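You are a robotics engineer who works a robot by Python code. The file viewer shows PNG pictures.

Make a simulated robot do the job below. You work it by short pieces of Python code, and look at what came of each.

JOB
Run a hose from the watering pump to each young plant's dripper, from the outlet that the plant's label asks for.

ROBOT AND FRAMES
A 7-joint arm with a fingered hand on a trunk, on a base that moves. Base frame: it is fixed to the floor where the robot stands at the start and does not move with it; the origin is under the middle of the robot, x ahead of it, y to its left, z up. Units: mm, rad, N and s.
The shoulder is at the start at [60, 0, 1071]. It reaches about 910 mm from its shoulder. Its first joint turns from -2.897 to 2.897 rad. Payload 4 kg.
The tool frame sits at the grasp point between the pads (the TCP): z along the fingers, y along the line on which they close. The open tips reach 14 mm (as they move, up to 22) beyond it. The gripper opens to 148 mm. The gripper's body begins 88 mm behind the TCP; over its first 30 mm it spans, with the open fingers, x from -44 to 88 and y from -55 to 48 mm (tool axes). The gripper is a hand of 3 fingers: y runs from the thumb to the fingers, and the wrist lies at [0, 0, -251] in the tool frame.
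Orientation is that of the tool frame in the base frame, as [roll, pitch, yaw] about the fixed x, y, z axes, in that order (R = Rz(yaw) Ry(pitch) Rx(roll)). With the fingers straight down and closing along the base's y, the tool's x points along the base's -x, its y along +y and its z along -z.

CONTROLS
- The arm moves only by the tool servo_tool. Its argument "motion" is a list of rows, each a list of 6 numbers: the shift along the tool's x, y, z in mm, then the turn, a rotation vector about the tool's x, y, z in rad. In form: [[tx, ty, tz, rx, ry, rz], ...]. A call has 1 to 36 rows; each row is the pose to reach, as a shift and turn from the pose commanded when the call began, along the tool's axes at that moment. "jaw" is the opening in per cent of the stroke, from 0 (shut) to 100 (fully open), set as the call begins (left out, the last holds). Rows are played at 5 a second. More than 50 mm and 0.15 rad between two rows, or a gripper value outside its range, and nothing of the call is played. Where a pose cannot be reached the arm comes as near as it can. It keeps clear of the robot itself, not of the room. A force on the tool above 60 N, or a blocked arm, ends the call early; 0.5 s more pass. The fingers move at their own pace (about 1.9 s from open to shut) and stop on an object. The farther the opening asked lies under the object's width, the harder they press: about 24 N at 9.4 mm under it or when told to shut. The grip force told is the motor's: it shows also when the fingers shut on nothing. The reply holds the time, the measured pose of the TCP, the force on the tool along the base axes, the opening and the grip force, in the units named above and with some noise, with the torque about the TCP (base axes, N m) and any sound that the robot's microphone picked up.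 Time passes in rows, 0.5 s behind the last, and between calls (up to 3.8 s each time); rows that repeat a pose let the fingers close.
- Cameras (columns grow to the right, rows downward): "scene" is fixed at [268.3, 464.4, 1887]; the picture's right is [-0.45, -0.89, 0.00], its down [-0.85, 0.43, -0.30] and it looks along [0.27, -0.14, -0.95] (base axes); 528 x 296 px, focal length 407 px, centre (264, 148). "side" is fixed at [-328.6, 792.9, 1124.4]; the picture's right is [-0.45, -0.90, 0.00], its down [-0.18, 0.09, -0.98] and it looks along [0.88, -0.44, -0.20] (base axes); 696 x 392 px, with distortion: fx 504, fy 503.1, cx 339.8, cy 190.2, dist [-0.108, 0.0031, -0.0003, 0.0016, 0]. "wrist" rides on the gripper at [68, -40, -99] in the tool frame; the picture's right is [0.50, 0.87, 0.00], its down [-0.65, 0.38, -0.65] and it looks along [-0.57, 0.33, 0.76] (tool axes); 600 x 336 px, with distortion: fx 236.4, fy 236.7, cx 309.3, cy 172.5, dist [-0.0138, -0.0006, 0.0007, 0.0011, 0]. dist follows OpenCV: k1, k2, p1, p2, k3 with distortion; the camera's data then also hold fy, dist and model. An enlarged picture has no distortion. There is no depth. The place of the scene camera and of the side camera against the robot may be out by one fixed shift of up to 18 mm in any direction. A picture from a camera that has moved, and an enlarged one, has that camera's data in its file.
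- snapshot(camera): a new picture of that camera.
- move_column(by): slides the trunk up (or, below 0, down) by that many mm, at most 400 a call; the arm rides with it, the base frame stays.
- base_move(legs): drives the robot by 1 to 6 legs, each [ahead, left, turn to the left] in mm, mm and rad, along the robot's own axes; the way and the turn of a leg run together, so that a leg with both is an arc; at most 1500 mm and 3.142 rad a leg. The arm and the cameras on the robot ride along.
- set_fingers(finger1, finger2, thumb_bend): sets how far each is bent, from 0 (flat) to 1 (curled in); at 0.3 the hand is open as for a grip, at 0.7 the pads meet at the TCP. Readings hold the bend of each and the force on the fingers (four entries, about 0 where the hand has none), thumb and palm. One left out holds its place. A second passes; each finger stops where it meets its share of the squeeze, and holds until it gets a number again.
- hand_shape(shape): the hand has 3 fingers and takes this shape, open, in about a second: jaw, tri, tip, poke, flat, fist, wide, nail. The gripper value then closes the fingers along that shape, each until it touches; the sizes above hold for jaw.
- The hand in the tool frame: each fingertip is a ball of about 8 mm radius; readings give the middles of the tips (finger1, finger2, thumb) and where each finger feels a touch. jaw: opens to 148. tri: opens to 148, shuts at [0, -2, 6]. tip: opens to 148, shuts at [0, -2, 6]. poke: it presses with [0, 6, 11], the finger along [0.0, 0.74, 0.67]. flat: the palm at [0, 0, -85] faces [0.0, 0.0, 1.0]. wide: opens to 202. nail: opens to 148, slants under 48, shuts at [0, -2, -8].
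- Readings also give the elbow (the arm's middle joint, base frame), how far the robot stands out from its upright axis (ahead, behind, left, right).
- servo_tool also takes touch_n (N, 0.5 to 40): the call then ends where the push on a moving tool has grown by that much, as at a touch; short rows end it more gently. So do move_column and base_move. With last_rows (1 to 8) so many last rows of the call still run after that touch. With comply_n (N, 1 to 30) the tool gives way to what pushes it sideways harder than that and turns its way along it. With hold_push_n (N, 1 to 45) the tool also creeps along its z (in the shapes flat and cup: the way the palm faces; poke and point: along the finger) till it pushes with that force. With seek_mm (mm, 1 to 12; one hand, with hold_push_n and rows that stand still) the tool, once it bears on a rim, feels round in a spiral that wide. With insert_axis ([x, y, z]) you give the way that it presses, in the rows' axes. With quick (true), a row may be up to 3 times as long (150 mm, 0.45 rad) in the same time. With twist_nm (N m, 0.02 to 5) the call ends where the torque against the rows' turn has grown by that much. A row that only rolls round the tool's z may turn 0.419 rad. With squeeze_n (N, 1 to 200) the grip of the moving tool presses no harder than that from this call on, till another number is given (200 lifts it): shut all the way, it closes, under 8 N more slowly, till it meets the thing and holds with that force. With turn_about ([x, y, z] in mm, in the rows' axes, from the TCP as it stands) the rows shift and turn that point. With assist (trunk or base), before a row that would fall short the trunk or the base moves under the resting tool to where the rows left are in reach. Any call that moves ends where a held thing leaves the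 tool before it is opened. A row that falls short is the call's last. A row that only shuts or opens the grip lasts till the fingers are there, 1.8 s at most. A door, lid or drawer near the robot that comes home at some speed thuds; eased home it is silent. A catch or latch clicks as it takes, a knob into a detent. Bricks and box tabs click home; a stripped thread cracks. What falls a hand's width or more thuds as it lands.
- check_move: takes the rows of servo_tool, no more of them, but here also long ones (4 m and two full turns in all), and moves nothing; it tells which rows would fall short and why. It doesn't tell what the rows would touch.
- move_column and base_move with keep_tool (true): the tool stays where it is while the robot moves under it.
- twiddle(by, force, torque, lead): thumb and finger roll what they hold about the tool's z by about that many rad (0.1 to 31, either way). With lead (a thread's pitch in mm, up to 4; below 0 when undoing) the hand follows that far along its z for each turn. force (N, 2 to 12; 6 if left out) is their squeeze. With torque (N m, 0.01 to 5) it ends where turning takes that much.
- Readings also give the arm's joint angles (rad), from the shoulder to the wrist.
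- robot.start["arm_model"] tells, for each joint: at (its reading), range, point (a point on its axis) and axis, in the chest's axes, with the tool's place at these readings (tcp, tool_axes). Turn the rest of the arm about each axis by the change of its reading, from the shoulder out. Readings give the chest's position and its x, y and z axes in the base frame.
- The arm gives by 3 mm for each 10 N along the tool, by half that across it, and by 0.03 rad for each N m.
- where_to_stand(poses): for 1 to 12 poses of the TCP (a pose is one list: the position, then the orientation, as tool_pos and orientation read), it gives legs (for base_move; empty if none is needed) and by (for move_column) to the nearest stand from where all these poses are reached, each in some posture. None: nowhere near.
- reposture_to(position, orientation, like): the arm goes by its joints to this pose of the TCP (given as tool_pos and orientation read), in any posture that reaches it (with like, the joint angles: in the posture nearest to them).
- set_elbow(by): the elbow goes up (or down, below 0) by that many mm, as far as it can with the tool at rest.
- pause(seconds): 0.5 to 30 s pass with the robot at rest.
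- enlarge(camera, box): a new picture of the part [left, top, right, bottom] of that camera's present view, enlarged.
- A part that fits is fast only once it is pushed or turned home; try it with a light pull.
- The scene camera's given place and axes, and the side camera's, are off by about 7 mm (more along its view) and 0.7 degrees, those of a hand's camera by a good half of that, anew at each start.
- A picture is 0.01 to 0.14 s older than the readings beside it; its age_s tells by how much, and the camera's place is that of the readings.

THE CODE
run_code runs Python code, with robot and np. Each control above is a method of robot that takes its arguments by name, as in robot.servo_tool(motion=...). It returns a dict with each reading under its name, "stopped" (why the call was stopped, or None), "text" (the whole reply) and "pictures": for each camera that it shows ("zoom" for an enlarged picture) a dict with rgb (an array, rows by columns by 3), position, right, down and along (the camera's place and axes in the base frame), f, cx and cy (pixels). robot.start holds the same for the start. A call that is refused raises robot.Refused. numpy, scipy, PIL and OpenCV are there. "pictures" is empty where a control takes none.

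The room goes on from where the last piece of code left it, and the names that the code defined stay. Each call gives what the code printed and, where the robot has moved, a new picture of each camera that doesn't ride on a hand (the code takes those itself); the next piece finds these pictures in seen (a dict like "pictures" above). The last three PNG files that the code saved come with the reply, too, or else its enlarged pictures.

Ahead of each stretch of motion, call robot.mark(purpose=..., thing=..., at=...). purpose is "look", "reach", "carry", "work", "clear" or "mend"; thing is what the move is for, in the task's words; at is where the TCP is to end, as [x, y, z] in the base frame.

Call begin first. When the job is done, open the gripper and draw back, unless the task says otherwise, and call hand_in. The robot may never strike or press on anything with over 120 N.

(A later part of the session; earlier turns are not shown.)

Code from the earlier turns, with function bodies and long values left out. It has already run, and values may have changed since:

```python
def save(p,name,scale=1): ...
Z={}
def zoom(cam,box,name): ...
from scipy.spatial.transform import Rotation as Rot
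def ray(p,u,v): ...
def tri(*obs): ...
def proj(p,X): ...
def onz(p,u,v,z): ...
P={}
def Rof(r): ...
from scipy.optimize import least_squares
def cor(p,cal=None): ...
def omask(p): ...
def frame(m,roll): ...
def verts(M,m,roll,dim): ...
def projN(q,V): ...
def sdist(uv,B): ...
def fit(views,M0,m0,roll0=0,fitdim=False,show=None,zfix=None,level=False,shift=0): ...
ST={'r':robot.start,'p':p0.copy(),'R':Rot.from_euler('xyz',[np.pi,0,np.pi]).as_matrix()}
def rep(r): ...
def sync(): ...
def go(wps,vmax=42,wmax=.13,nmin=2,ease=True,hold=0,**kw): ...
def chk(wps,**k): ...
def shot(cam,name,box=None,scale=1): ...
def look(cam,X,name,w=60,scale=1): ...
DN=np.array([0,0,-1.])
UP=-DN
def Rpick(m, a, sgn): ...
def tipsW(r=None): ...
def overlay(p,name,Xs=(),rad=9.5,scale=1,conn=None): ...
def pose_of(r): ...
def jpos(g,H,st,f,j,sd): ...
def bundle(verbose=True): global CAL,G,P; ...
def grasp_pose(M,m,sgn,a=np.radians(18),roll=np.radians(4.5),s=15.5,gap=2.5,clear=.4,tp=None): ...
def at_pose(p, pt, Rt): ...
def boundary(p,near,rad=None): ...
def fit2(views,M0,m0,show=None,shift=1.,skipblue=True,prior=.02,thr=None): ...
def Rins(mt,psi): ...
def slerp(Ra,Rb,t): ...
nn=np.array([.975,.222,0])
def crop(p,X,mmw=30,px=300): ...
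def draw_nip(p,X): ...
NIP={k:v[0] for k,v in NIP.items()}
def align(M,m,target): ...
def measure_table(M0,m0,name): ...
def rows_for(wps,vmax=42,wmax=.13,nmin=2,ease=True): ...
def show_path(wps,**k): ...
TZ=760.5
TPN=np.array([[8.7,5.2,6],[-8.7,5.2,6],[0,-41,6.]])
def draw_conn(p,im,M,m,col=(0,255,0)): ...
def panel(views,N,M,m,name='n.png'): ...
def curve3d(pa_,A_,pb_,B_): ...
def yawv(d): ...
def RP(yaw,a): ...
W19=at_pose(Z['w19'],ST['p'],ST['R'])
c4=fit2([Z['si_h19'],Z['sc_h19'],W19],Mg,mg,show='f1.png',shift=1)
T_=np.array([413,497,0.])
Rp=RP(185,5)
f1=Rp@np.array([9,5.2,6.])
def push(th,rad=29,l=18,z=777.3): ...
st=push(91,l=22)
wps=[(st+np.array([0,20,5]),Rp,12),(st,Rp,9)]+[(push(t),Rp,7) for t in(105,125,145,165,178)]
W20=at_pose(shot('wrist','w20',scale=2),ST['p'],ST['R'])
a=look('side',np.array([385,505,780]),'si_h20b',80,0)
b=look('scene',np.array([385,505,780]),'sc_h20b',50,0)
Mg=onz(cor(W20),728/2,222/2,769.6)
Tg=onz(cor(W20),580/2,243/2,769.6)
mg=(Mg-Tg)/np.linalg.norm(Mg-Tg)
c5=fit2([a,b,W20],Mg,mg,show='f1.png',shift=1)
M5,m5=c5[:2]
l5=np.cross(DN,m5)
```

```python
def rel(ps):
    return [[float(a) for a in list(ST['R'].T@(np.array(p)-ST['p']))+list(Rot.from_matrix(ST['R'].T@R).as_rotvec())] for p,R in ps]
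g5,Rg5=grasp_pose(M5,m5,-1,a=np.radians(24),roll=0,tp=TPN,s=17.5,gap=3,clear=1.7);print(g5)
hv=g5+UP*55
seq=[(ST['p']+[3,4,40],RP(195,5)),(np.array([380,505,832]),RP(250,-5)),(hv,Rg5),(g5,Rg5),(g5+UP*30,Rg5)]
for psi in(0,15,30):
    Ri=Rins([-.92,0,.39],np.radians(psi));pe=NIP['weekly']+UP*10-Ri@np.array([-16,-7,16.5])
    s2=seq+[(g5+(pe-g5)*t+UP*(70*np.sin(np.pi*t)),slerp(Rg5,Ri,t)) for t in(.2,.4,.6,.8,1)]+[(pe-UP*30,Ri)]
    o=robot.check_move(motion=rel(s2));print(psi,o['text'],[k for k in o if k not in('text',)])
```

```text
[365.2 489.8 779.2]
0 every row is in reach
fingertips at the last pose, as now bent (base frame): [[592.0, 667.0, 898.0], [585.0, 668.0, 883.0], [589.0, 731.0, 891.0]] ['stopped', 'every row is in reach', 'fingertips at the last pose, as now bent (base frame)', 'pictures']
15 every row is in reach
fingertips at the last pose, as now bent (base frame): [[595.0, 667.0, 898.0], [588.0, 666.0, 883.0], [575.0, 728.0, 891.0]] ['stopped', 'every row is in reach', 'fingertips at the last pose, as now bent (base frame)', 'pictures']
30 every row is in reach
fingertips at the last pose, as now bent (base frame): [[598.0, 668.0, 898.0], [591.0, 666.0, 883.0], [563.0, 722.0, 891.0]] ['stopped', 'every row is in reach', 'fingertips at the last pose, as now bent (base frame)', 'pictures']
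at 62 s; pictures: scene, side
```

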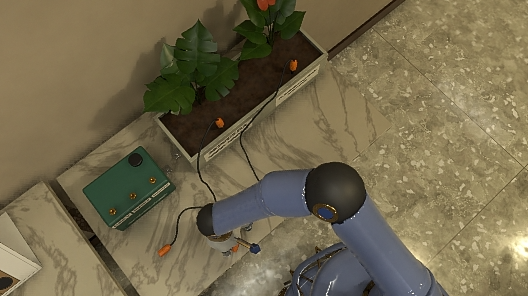

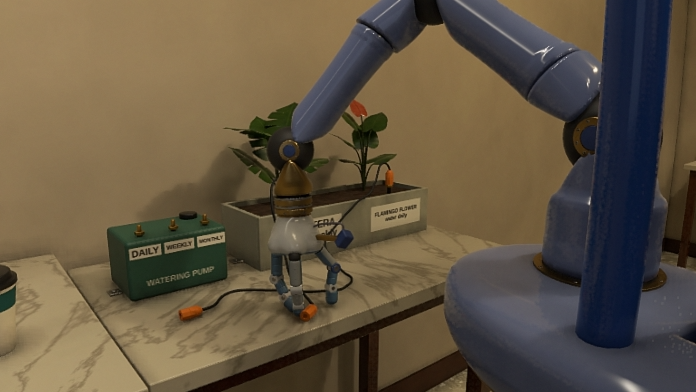

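```python
hv=g5+UP*52
wps=[(ST['p']+[2,4,30],RP(190,5),13),(np.array([385,508,830]),RP(225,0)),(hv,Rg5)]
robot.mark(purpose='reach',thing='short hose, pump end',at=g5.tolist())
r=go(wps,wmax=.14)
r=robot.set_fingers(thumb_bend=.54);rep(r)
W21=at_pose(shot('wrist','w21',scale=2),ST['p'],ST['R']);a=look('side',np.array([385,505,795]),'si_h21',110,1.5);b=look('scene',np.array([385,505,780]),'sc_h21',70,2)
```

```text
t 66.8 stopped None pos [363.0, 492.7, 831.9] F [0.2, 0.1, -0.3] T [-0.01, 0.03, -0.02] open 49.6 grip 0.0 
 bend [0.69, 0.7, 0.43] tips [[9.3, 5.8, 6.2], [-8.2, 3.7, 4.7], [0.1, -59.3, 5.6]] ff [0.1, 0.0, 0.0, 0.0, 0.0, 0.0] 
 q [0.478, 1.182, 1.267, 2.023, -0.909, 0.908, -2.667] elbow [357.3, 127.2, 1182.8]
 >> joints allow a turn about the tool's z of: [6.283, -0.524]
 rows 19 err [-2.2  2.9  0.7] mrad [ 0.9  5.2 -1.3]
t 67.7 stopped None pos [363.5, 492.9, 831.7] F [0.6, 0.3, -0.8] T [0.0, 0.0, 0.02] open 28.1 grip 0.0 
 bend [0.69, 0.7, 0.54] tips [[9.3, 5.8, 6.2], [-8.2, 3.7, 4.7], [0.6, -37.6, 6.2]] ff [0.0, 0.0, 0.0, 0.1, 0.0, 0.0] 
 q [0.478, 1.182, 1.267, 2.021, -0.909, 0.909, -2.667] elbow [356.8, 125.4, 1185.2]
 >> mean force: [-0.02, 0.0, 0.01]
at 68 s; pictures: scene, side, w21.png, si_h21.png, sc_h21.png
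```

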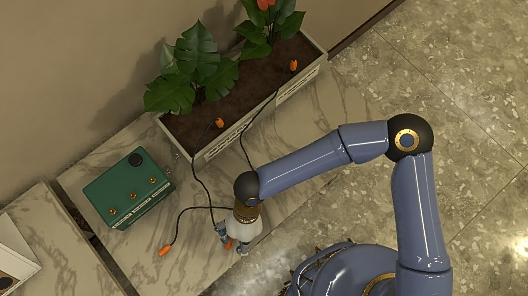

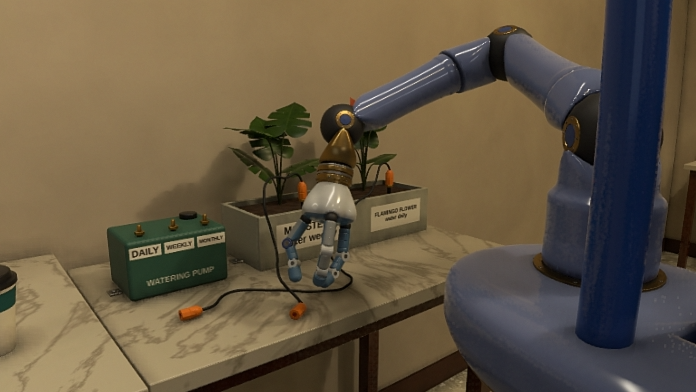

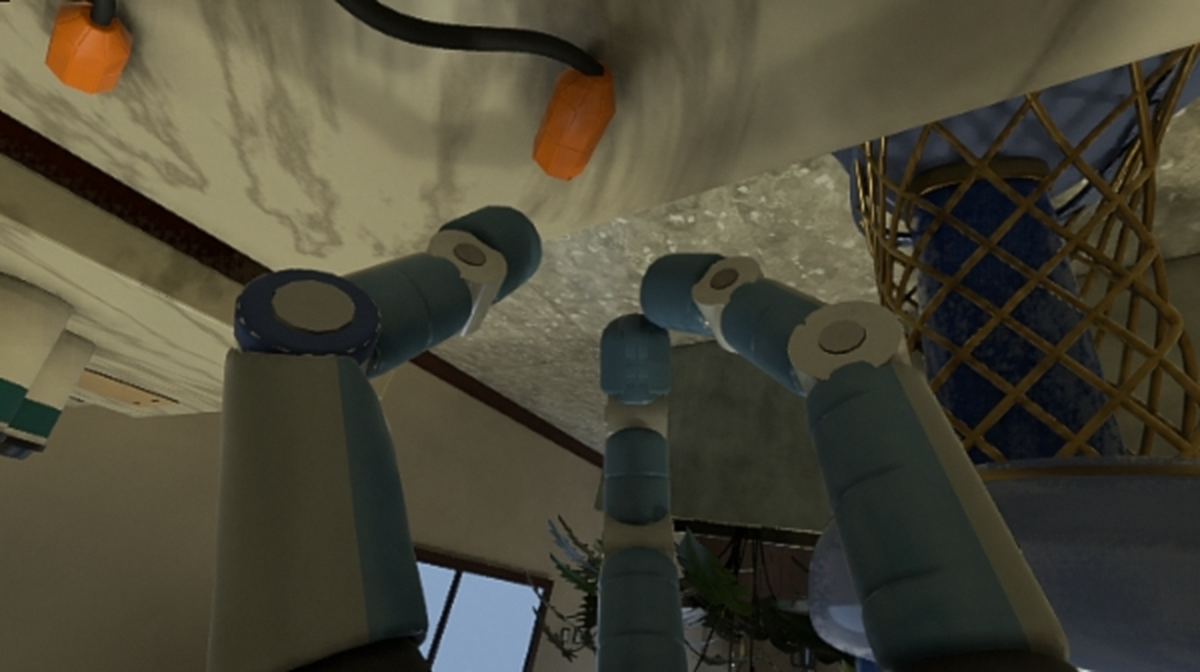

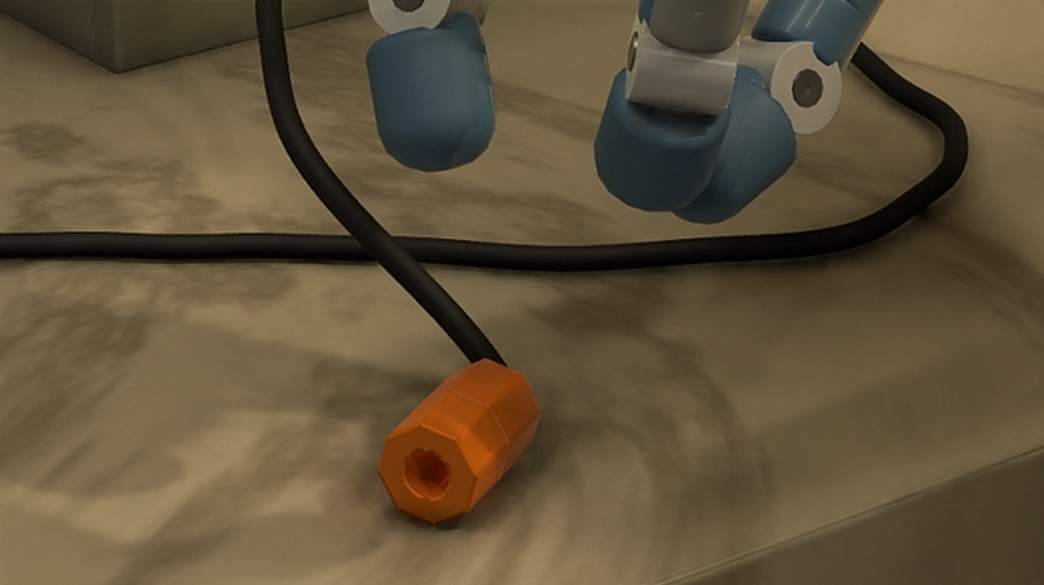

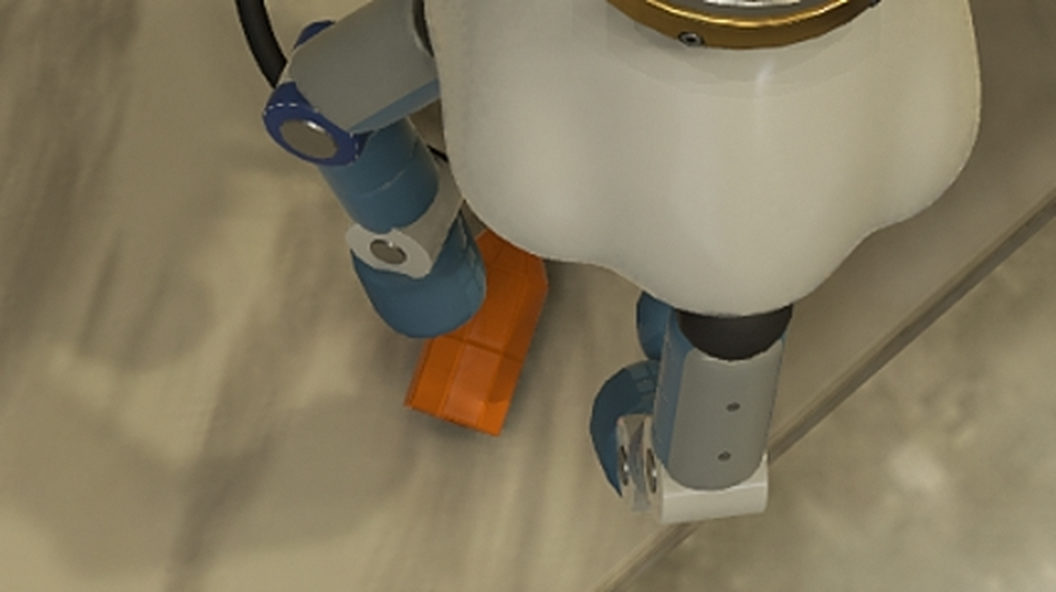

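```python
Mg,_=tri((cor(Z['si_h21']),428/1.5,472/1.5),(cor(Z['sc_h21']),453/2,420/2));print(Mg,_)
c6=fit2([Z['si_h21'],Z['sc_h21'],W21],Mg,m5,show='f1.png',shift=1);M6,m6=c6[:2];print(np.degrees(np.arctan2(m6[1],m6[0])),M6-36*m6)
l6=np.cross(DN,m6);HP=[]
for X,e in curve3d(W21,np.array([(575,58),(540,43),(500,38),(450,37),(400,27),(350,3)])/2,Z['si_h21'],np.array([(505,380),(480,350),(440,305),(385,248),(340,200),(305,155),(280,110),(270,50),(268,0)])/1.5): HP.append(X);print(X,e,'s %.1f l %.1f h %.1f'%((M6-X)@m6,(X-M6)@l6,X[2]-TZ))
H=(ST['p'],ST['R'])
overlay(W21,'o1.png',[],scale=2,conn=c6)
g6,Rg6=grasp_pose(M6,m6,-1,a=np.radians(24),roll=0,tp=TPN,s=17.,gap=3,clear=1.7);print(g6)
th=np.array([[0,-37.6,6],[0,-45,-14],[0,-60,-46],[0,-31,-88]]);tw=g6+th@Rg6.T
seg=np.vstack([np.linspace(tw[i],tw[i+1],12) for i in range(3)]);hp=np.vstack([np.linspace(HP[i],HP[i+1],8) for i in range(len(HP)-1)])
for dz in(0,10,20,30): print(dz,np.linalg.norm((seg+UP*dz)[:,None]-hp[None],axis=2).min())
```

```text
[372.9 527.5 770. ] [0.3, 0.3]
mouth [372.6 528.6 767.9] axis [-0.707, 0.707, -0.002] roll 9 cost 4.70 shifts [ 0.4 -1.7  0.7 -0.9 -2.3 -2.3]
 in tool: mouth [  4.1 -31.6  67.5] axis [-0.911, 0.049, 0.408]
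135.0031323186685 [398.1 503.2 768. ]
[409.  505.5 775.8] [0.0, 0.0] s 42.1 l 9.3 h 15.3
[417.2 509.7 781.8] [0.1, 0.1] s 44.9 l 18.1 h 21.3
[423.3 514.9 788.4] [0.0, 0.0] s 45.5 l 26.1 h 27.9
[429.4 521.1 796.3] [0.0, 0.0] s 45.5 l 34.8 h 35.8
[436.4 525.4 803.3] [0.0, 0.0] s 47.4 l 42.8 h 42.8
[444.2 527.3 809. ] [0.1, 0.1] s 51.7 l 49.7 h 48.5
[375.9 504.4 779.2]
0 15.9813247762211
10 20.90678194637471
20 25.76534744828835
30 30.57744500316891
at 68 s; pictures: f1.png, o1.png
```

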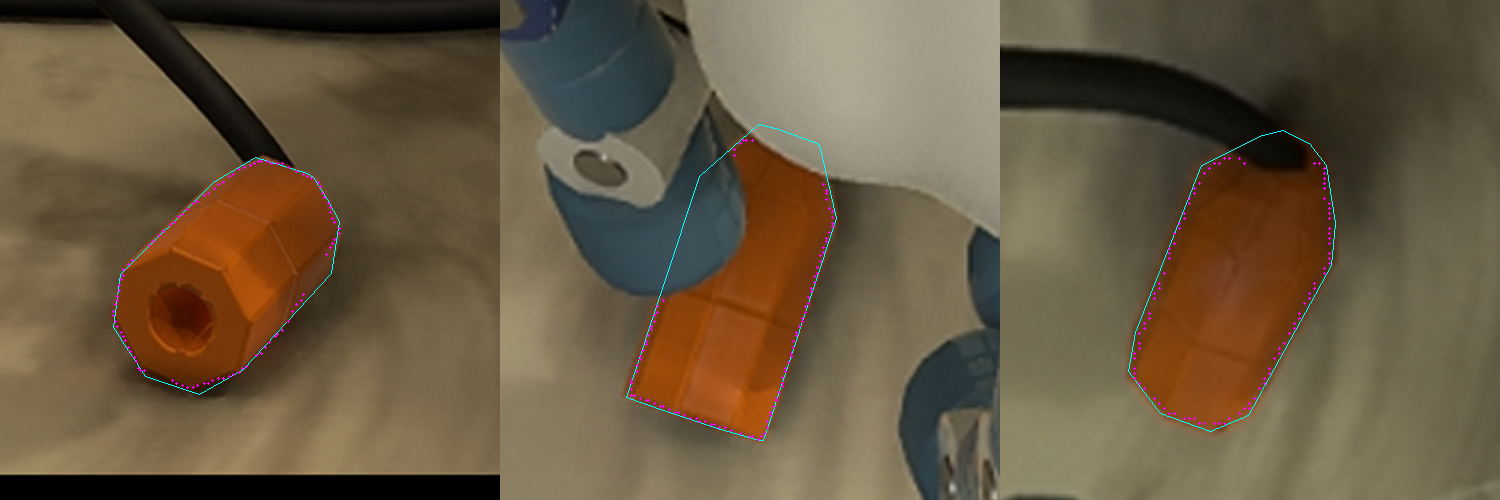

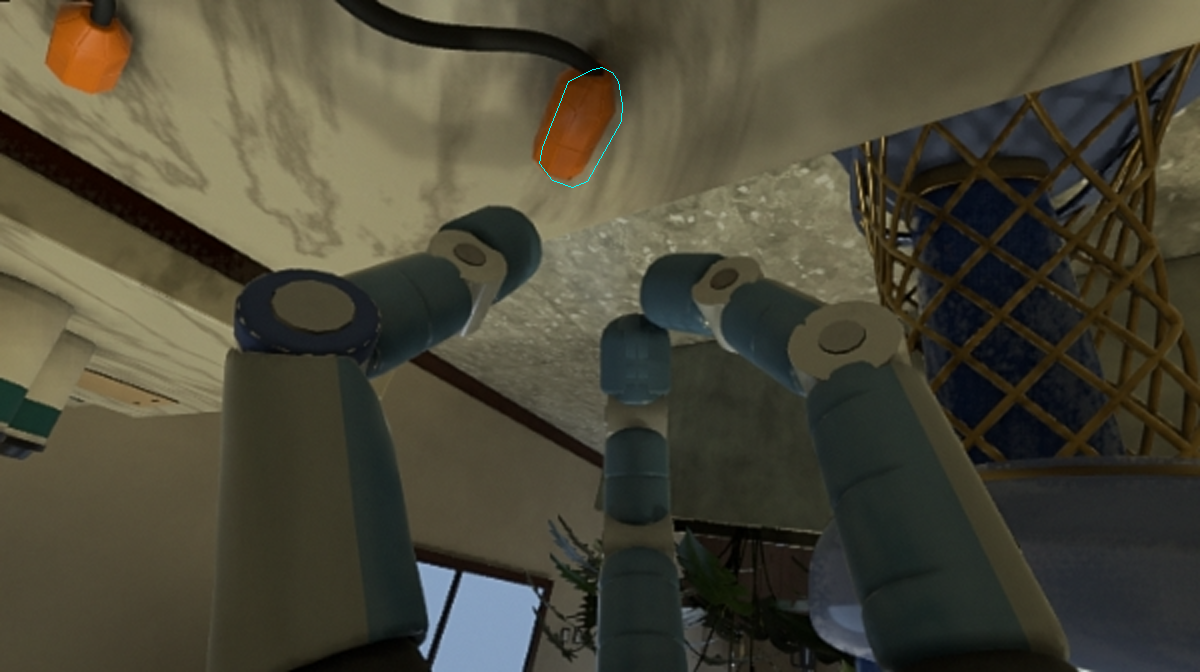

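```python
M6=np.array([372.9,527.8,769.6])
g6,Rg6=grasp_pose(M6,m6,-1,a=np.radians(24),roll=0,tp=TPN,s=17.,gap=3,clear=1.7)
robot.mark(purpose='reach',thing='short hose, pump end',at=g6.tolist())
r=go([(g6+UP*26+m6*2,Rg6,16),(g6,Rg6,9)])
shot('wrist','w22',scale=2);look('side',M6-16*m6+UP*15,'si_h22',90,1.5)
```

```text
t 69.4 stopped None pos [374.9, 507.2, 779.3] F [-0.2, -0.5, 0.5] T [0.02, -0.01, 0.0] open 28.0 grip 0.0 
 bend [0.69, 0.7, 0.54] tips [[9.3, 5.8, 6.2], [-8.2, 3.7, 4.7], [0.6, -37.6, 6.2]] ff [0.1, 0.0, 0.0, 0.0, 0.0, 0.0] 
 q [0.382, 1.283, 1.162, 1.925, -0.983, 0.874, -2.726] elbow [376.3, 148.7, 1151.5]
 >> joints allow a turn about the tool's z of: [6.283, -0.349]
 rows 6 err [-1.3  3.6  0.1] mrad [ 5.4  3.3 -4.3]
at 70 s; pictures: scene, side, w22.png, si_h22.png
```

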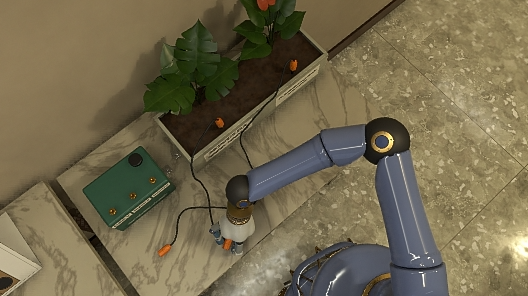

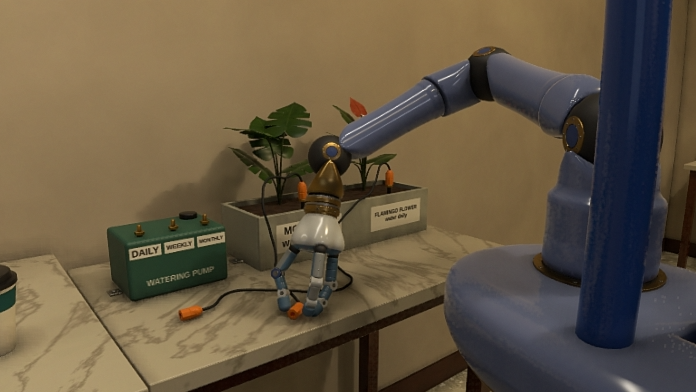

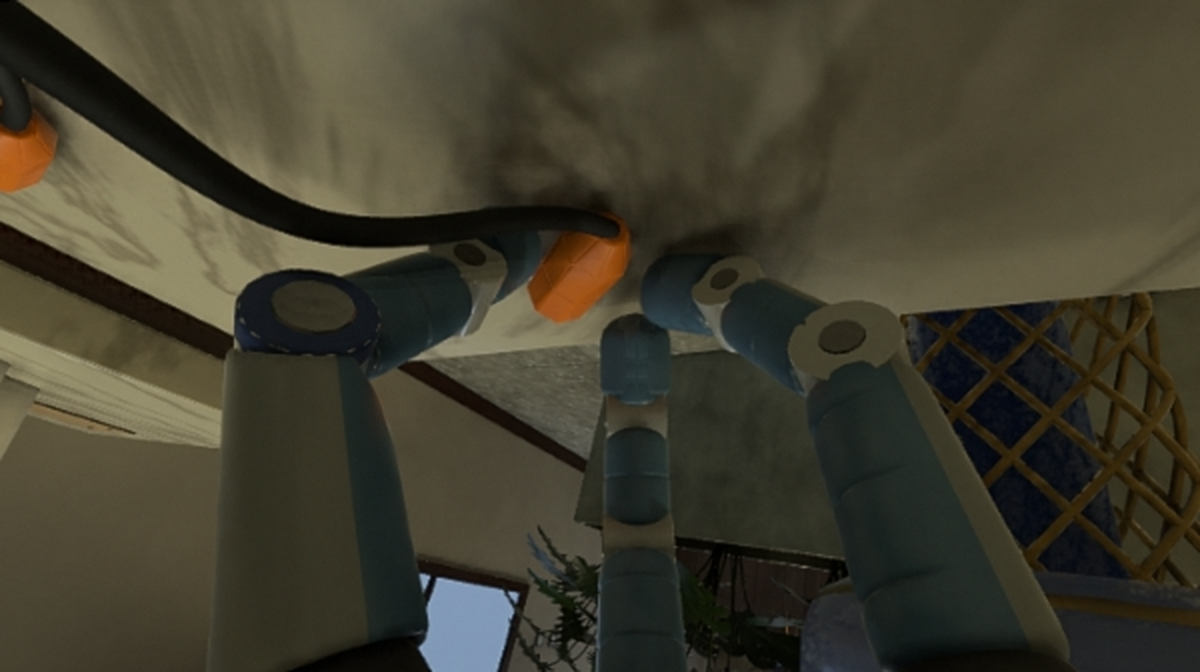

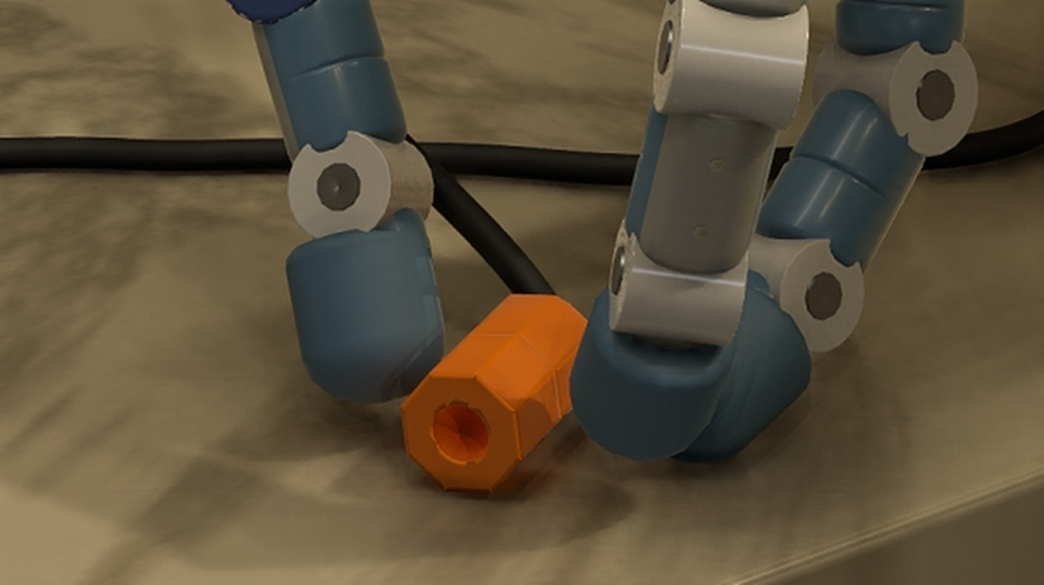

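```python
r=go([(g6+l6*3.5-m6*2.3,Rg6)],nmin=1)
r=robot.set_fingers(thumb_bend=.8);rep(r)
shot('wrist','w23',scale=2);look('side',M6-16*m6+UP*15,'si_h23',90,1.5)
```

```text
t 70.1 stopped None pos [379.1, 505.7, 780.5] F [0.8, -0.8, 0.5] T [-0.03, 0.01, 0.0] open 28.0 grip 0.1 
 bend [0.69, 0.7, 0.54] tips [[9.3, 5.8, 6.2], [-8.2, 3.7, 4.7], [0.6, -37.6, 6.2]] ff [0.0, 0.0, 0.1, 0.0, 0.0, 0.0] 
 q [0.382, 1.288, 1.164, 1.913, -0.979, 0.883, -2.737] elbow [374.0, 150.5, 1146.6]
 >> joints allow a turn about the tool's z of: [6.283, -0.349]
 rows 1 err [-1.2  1.3  1.3] mrad [ 5.4  3.3 -3.3]
t 71.3 stopped None pos [380.2, 506.8, 780.3] F [1.1, 0.2, 3.4] T [0.04, -0.01, 0.02] open 14.3 grip 18.6 
 bend [0.67, 0.67, 0.66] tips [[9.0, 10.9, 7.1], [-8.0, 10.3, 6.8], [-0.6, -17.2, 7.7]] ff [9.2, 8.9, 0.0, 0.0, 19.3, 0.1] 
 q [0.382, 1.286, 1.166, 1.913, -0.977, 0.883, -2.737] elbow [375.4, 150.5, 1148.2]
 >> mean force: [0.22, 0.24, 1.04]
 >> touch: [[9.3, 5.1, 7.8], [-9.6, 4.9, 14.0], [0.9, -13.1, 9.2]]
at 71 s; pictures: scene, side, w23.png, si_h23.png
```

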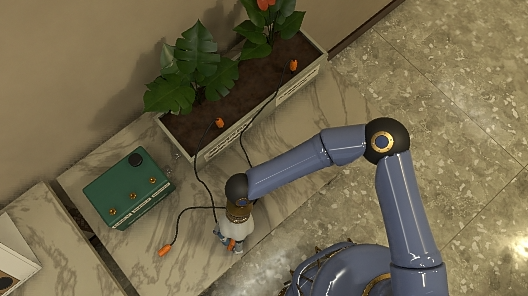

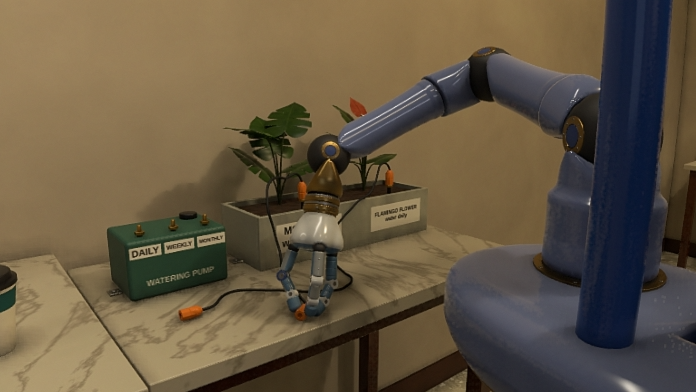

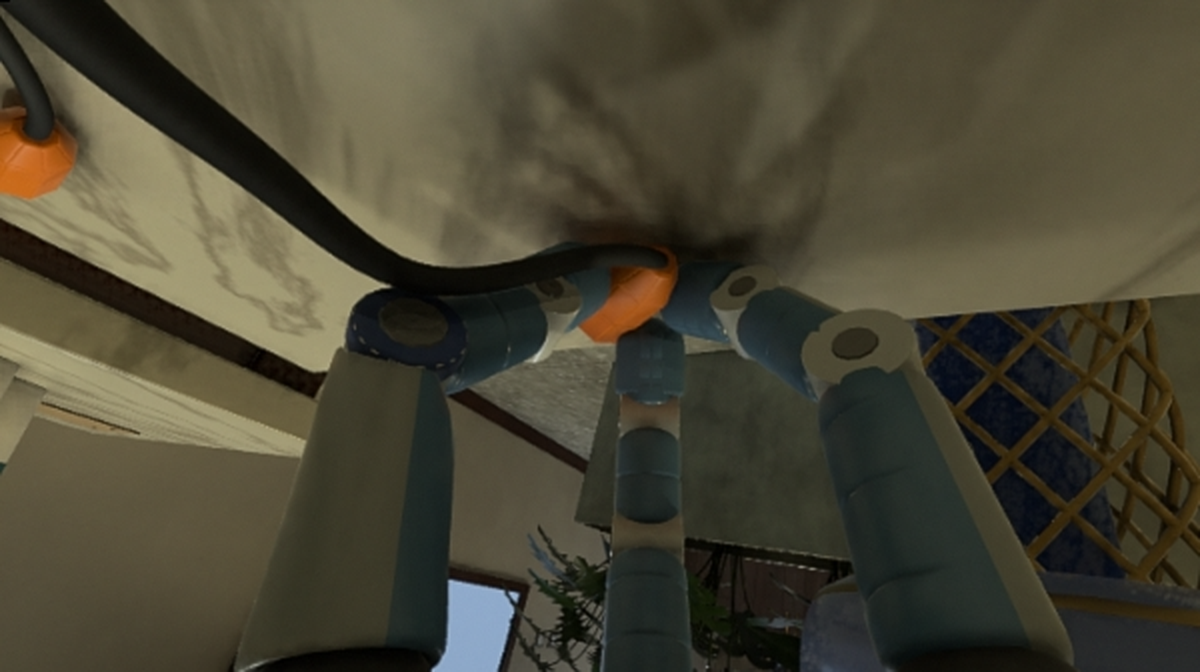

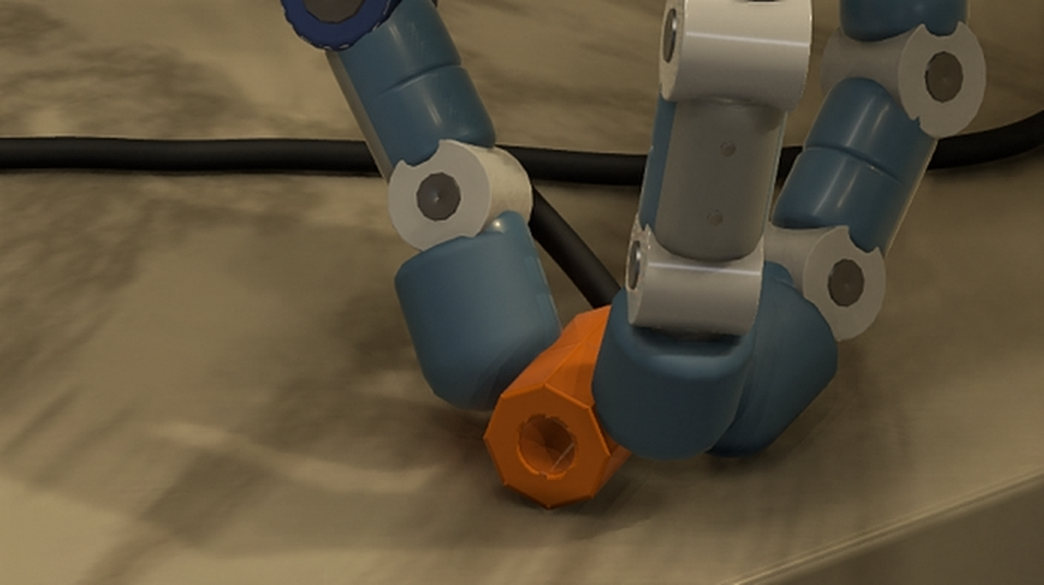

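```python
wz=shot('wrist','wz23',[260,100,380,200],0);b=look('scene',M6-16*m6,'sc_h23',44,0)
c=fit2([at_pose(wz,ST['p'],ST['R']),Z['si_h23'],b],ST['p']+ST['R']@[-16,-4,17],ST['R']@[-.915,0,.4],show='f1.png',shift=1)
mt=ST['R'].T@c[1];Mt=ST['R'].T@(c[0]-ST['p'])
PSI=np.radians(27);Ri=Rins(mt,PSI);N=NIP['weekly'];pe=N+UP*11-Ri@Mt
pa=ST['p'].copy();Ra=ST['R'].copy()
wps=[(pa+np.array([2,2,28]),Ra,14),(np.array([425,560,885]),slerp(Ra,Ri,.33)),(np.array([510,635,938]),slerp(Ra,Ri,.78)),(pe+np.array([-14,-5,14]),slerp(Ra,Ri,.98)),(pe,Ri,12)]
print(pe);chk(wps,vmax=34,wmax=.12);show_path(wps,vmax=34,wmax=.12)
```

```text
mouth [366.8 522.  768.8] axis [-0.713, 0.701, 0.005] roll 22 cost 6.40 shifts [-1.3 -1.9  0.5 -0.9  0.9 -0.2]
 in tool: mouth [-15.8  -2.9  18.5] axis [-0.916, 0.008, 0.402]
[584.9 668.2 923.4]
21 every row is in reach
fingertips at the last pose, as now bent (base frame): [[598.0, 666.0, 930.0], [592.0, 664.0, 914.0], [582.0, 689.0, 922.0]]
[380.4 504.6 786. ] [(-252, 838), (-214, 807), (-163, 824), (-134, 849), (-168, 1015)]
[381.5 505.6 799.7] [(-250, 852), (-212, 820), (-162, 838), (-133, 862), (-167, 1029)]
[383.4 507.8 813.9] [(-250, 865), (-210, 836), (-161, 854), (-132, 882), (-173, 1047)]
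[388.5 514.5 829.4] [(-249, 877), (-202, 854), (-160, 874), (-129, 907), (-184, 1069)]
[396.4 524.9 845.4] [(-244, 889), (-192, 873), (-156, 894), (-124, 933), (-193, 1089)]
[405.9 537.2 860.9] [(-236, 900), (-179, 892), (-151, 912), (-118, 957), (-201, 1107)]
[416.1 549.8 874.7] [(-227, 910), (-167, 909), (-146, 928), (-113, 979), (-209, 1120)]
[425.9 561.  885.9] [(-218, 916), (-155, 923), (-141, 941), (-110, 997), (-218, 1129)]
[435.5 571.2 896. ] [(-209, 921), (-145, 936), (-137, 951), (-108, 1013), (-227, 1134)]
[445.6 581.7 906. ] [(-199, 926), (-134, 948), (-133, 961), (-106, 1027), (-236, 1137)]
[456.2 592.3 915.6] [(-187, 930), (-123, 960), (-128, 969), (-105, 1040), (-243, 1138)]
[467.6 602.8 924. ] [(-174, 934), (-111, 970), (-123, 975), (-103, 1050), (-249, 1136)]
[479.7 613.2 930.9] [(-160, 935), (-99, 979), (-117, 979), (-101, 1057), (-253, 1130)]
[492.7 623.3 935.7] [(-145, 935), (-87, 985), (-109, 980), (-99, 1061), (-255, 1120)]
[506.8 632.9 937.9] [(-127, 933), (-74, 988), (-101, 978), (-96, 1061), (-254, 1107)]
[523.9 642.7 938. ] [(-106, 928), (-58, 989), (-88, 973), (-90, 1057), (-249, 1090)]
[545.4 652.7 937.8] [(-81, 924), (-38, 990), (-71, 967), (-79, 1052), (-237, 1072)]
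[564.6 660.7 937.6] [(-57, 920), (-21, 989), (-56, 960), (-70, 1046), (-226, 1054)]
[576.3 665.3 935.4] [(-42, 916), (-10, 987), (-47, 954), (-64, 1040), (-217, 1041)]
[582.8 667.6 927.9] [(-35, 908), (-4, 980), (-41, 946), (-59, 1031), (-212, 1030)]
[584.9 668.2 923.4] [(-33, 904), (-2, 975), (-39, 941), (-58, 1026), (-210, 1024)]
at 71 s; pictures: scene, side, f1.png
```

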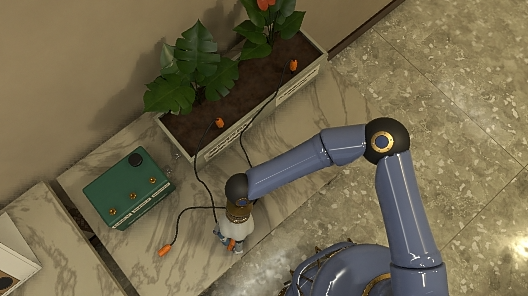

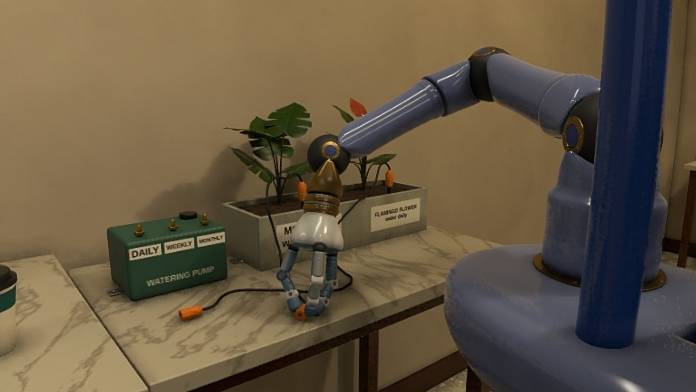

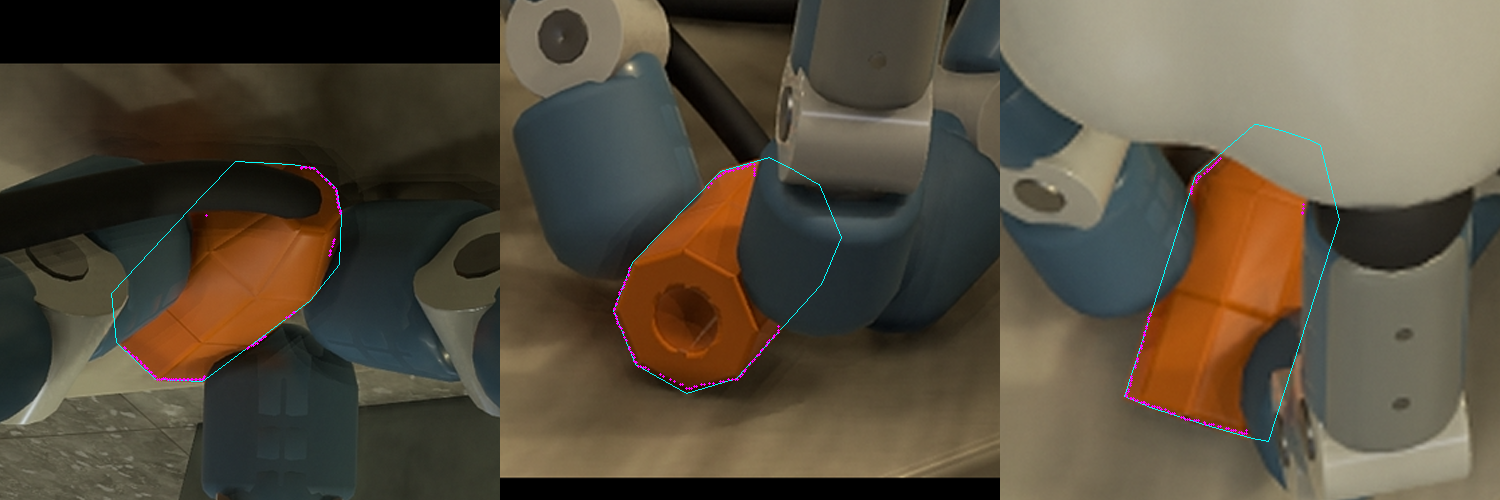

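```python
robot.mark(purpose='carry',thing='short hose to the weekly outlet',at=pe.tolist())
r=go(wps,vmax=34,wmax=.12)
shot('wrist','wz24',[240,80,380,215],0);look('side',N+UP*18,'si_h24',70,1.5);look('scene',N+UP*18,'sc_h24',50,0)
V=[at_pose(Z['wz24'],ST['p'],ST['R']),Z['si_h24'],Z['sc_h24']]
c=fit2(V,N+UP*11,DN,show='f1.png',shift=.4);print(c[0]-N);panel(V,N,c[0],c[1])
```

```text
t 75.9 stopped None pos [585.3, 670.0, 923.9] F [-0.5, 0.7, 0.4] T [0.03, 0.0, -0.03] open 14.0 grip 17.2 
 bend [0.68, 0.67, 0.66] tips [[7.5, 10.0, 7.2], [-9.3, 8.4, 6.5], [-0.6, -18.4, 7.2]] ff [9.3, 7.6, 0.1, 0.0, 17.1, 0.0] 
 q [-0.152, 1.004, 0.869, 1.843, -2.588, 0.951, -2.505] elbow [350.3, 311.1, 1229.8]
 >> touch: [[7.3, 5.1, 7.3], [-8.7, 4.0, 14.6], [1.4, -13.7, 8.8]]
 >> joints allow a turn about the tool's z of: [6.283, -1.571]
 rows 21 err [0.4 1.8 0.5] mrad [2.5 8.  1.1]
mouth [592.4 677.9 902.4] axis [0.092, 0.036, -0.995] roll -7 cost 14.70 shifts [ 0.3 -2.5 -0.1 -0.   0.8  0.7]
 in tool: mouth [-14.9  -5.1  18.6] axis [-0.872, 0.017, 0.49]
[-0.6  2.1 11.8]
at 76 s; pictures: scene, side, si_h24.png, f1.png, n.png
```

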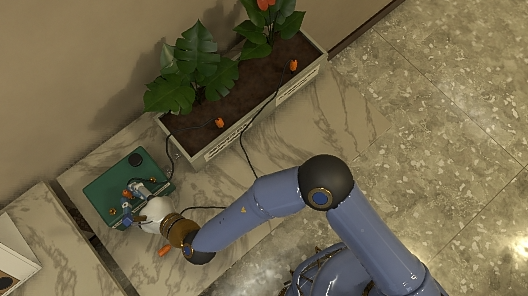

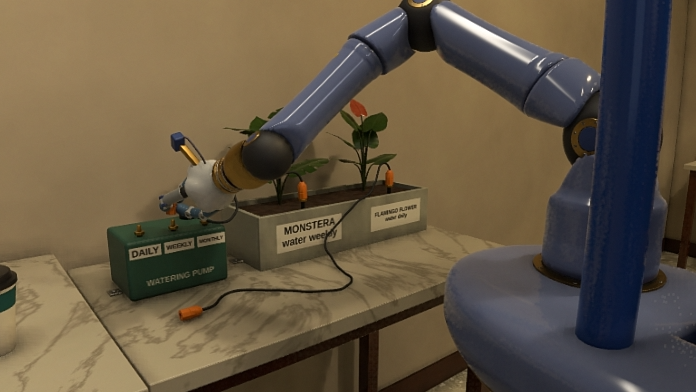

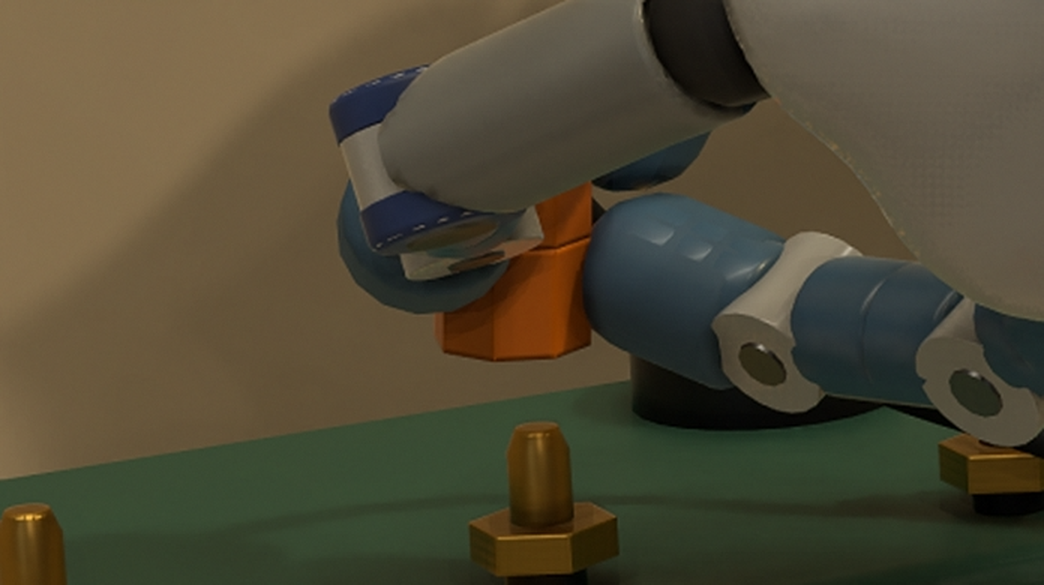

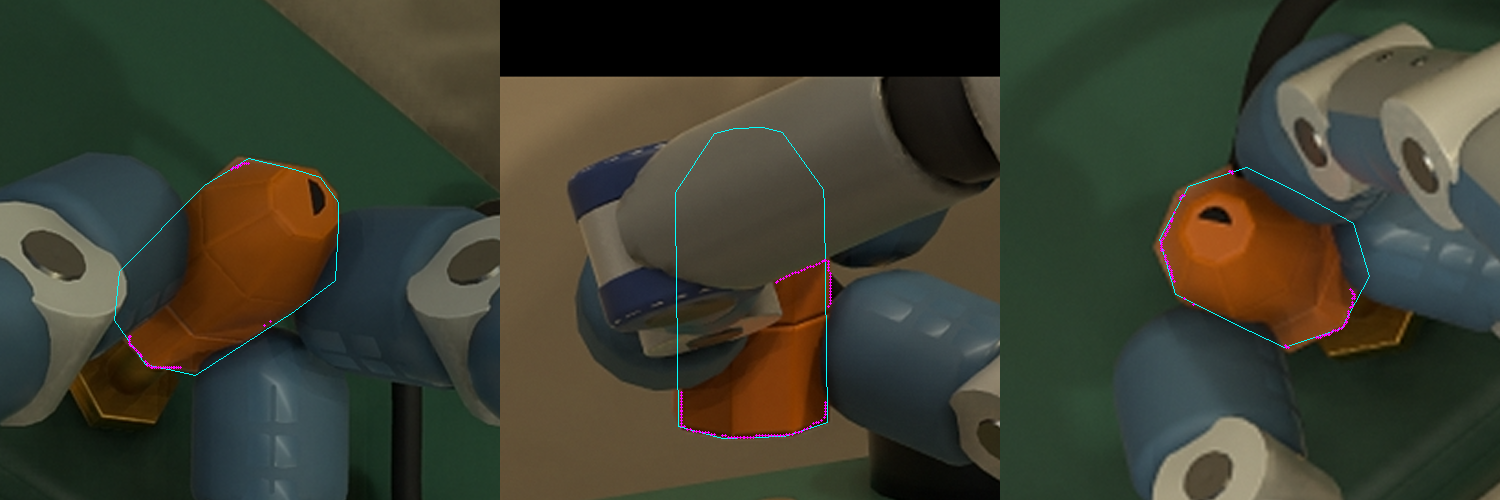

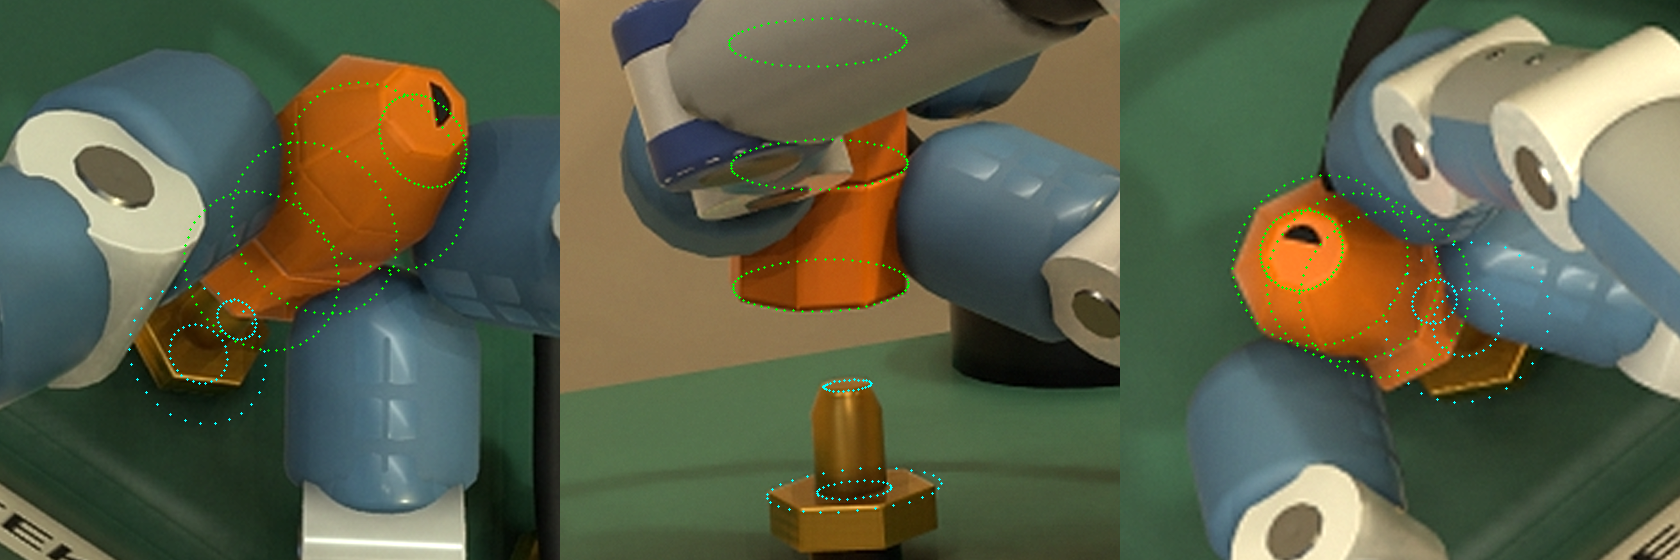

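```python
CP=[crop(p,N+UP*12,62,560) for p in V]
def vfit(obs,M0,m0,wshift):
    m0=np.array(m0,float);a0,b0=frame(m0,0)
    def un(x):
        m=m0+a0*x[3]+b0*x[4];return M0+x[:3],m/np.linalg.norm(m),x[5]
    def res(x):
        M,m,ro=un(x);Vv=verts(M,m,ro,[9.6,28,36,4.3]);r=[]
        for i,kind,u,v in obs:
            q=cor(CP[i]);pts_={'m':Vv[:8],'s':Vv[8:16],'t':[M-36*m],'c':[M]}[kind]
            uv=projN(q,pts_)+(x[6:8] if i==0 else 0);d=uv-[u,v];r+=list(d[np.argmin(np.linalg.norm(d,axis=1))]/9)
        return np.array(r+list((x[6:8]-wshift)/9))
    best=min((least_squares(res,np.r_[0,0,0,0,0,ro,wshift]) for ro in np.radians([-20,-10,0,10,20])),key=lambda s:s.cost)
    M,m,ro=un(best.x);print('mouth-N',M-N,'axis',np.round(m,3).tolist(),'roll',np.degrees(ro).round(),'wshift',best.x[6:8],'res',res(best.x));return M,m
obs=[(0,'m',204,283),(0,'m',236,316),(0,'m',292,320),(0,'t',417,108),(1,'m',177,297),(1,'m',237,307),(1,'m',308,304),(1,'m',348,290),
(2,'m',261,390),(2,'m',317,371),(2,'m',341,327),(2,'s',114,270),(2,'s',136,212),(2,'s',193,181),(2,'s',138,325),(2,'t',185,253)]
cv=vfit(obs,c[0],c[1],np.array([8,-24.]))
shot('scene','sc_o3',[95,110,235,225],2);shot('side','si_o3',[130,150,330,260],1.5);shot('wrist','w24',scale=2)
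```

```text
mouth-N [-2.4  2.7 12.4] axis [0.062, 0.044, -0.997] roll -1.0 wshift [ 11.6 -26.2] res [-1.9 -1.6 -0.4  0.5  0.4  0.9  1.6  0.5 -0.   0.1 -0.5  0.2 -0.6  0.
 -0.2 -0.2  0.2  0.7  1.  -0.4  1.3 -2.5 -0.8  0.4 -0.1 -0.3  0.8 -0.1
 -0.6  1.1 -0.7  0.3  0.4 -0.2]
at 76 s; pictures: sc_o3.png, si_o3.png, w24.png
```

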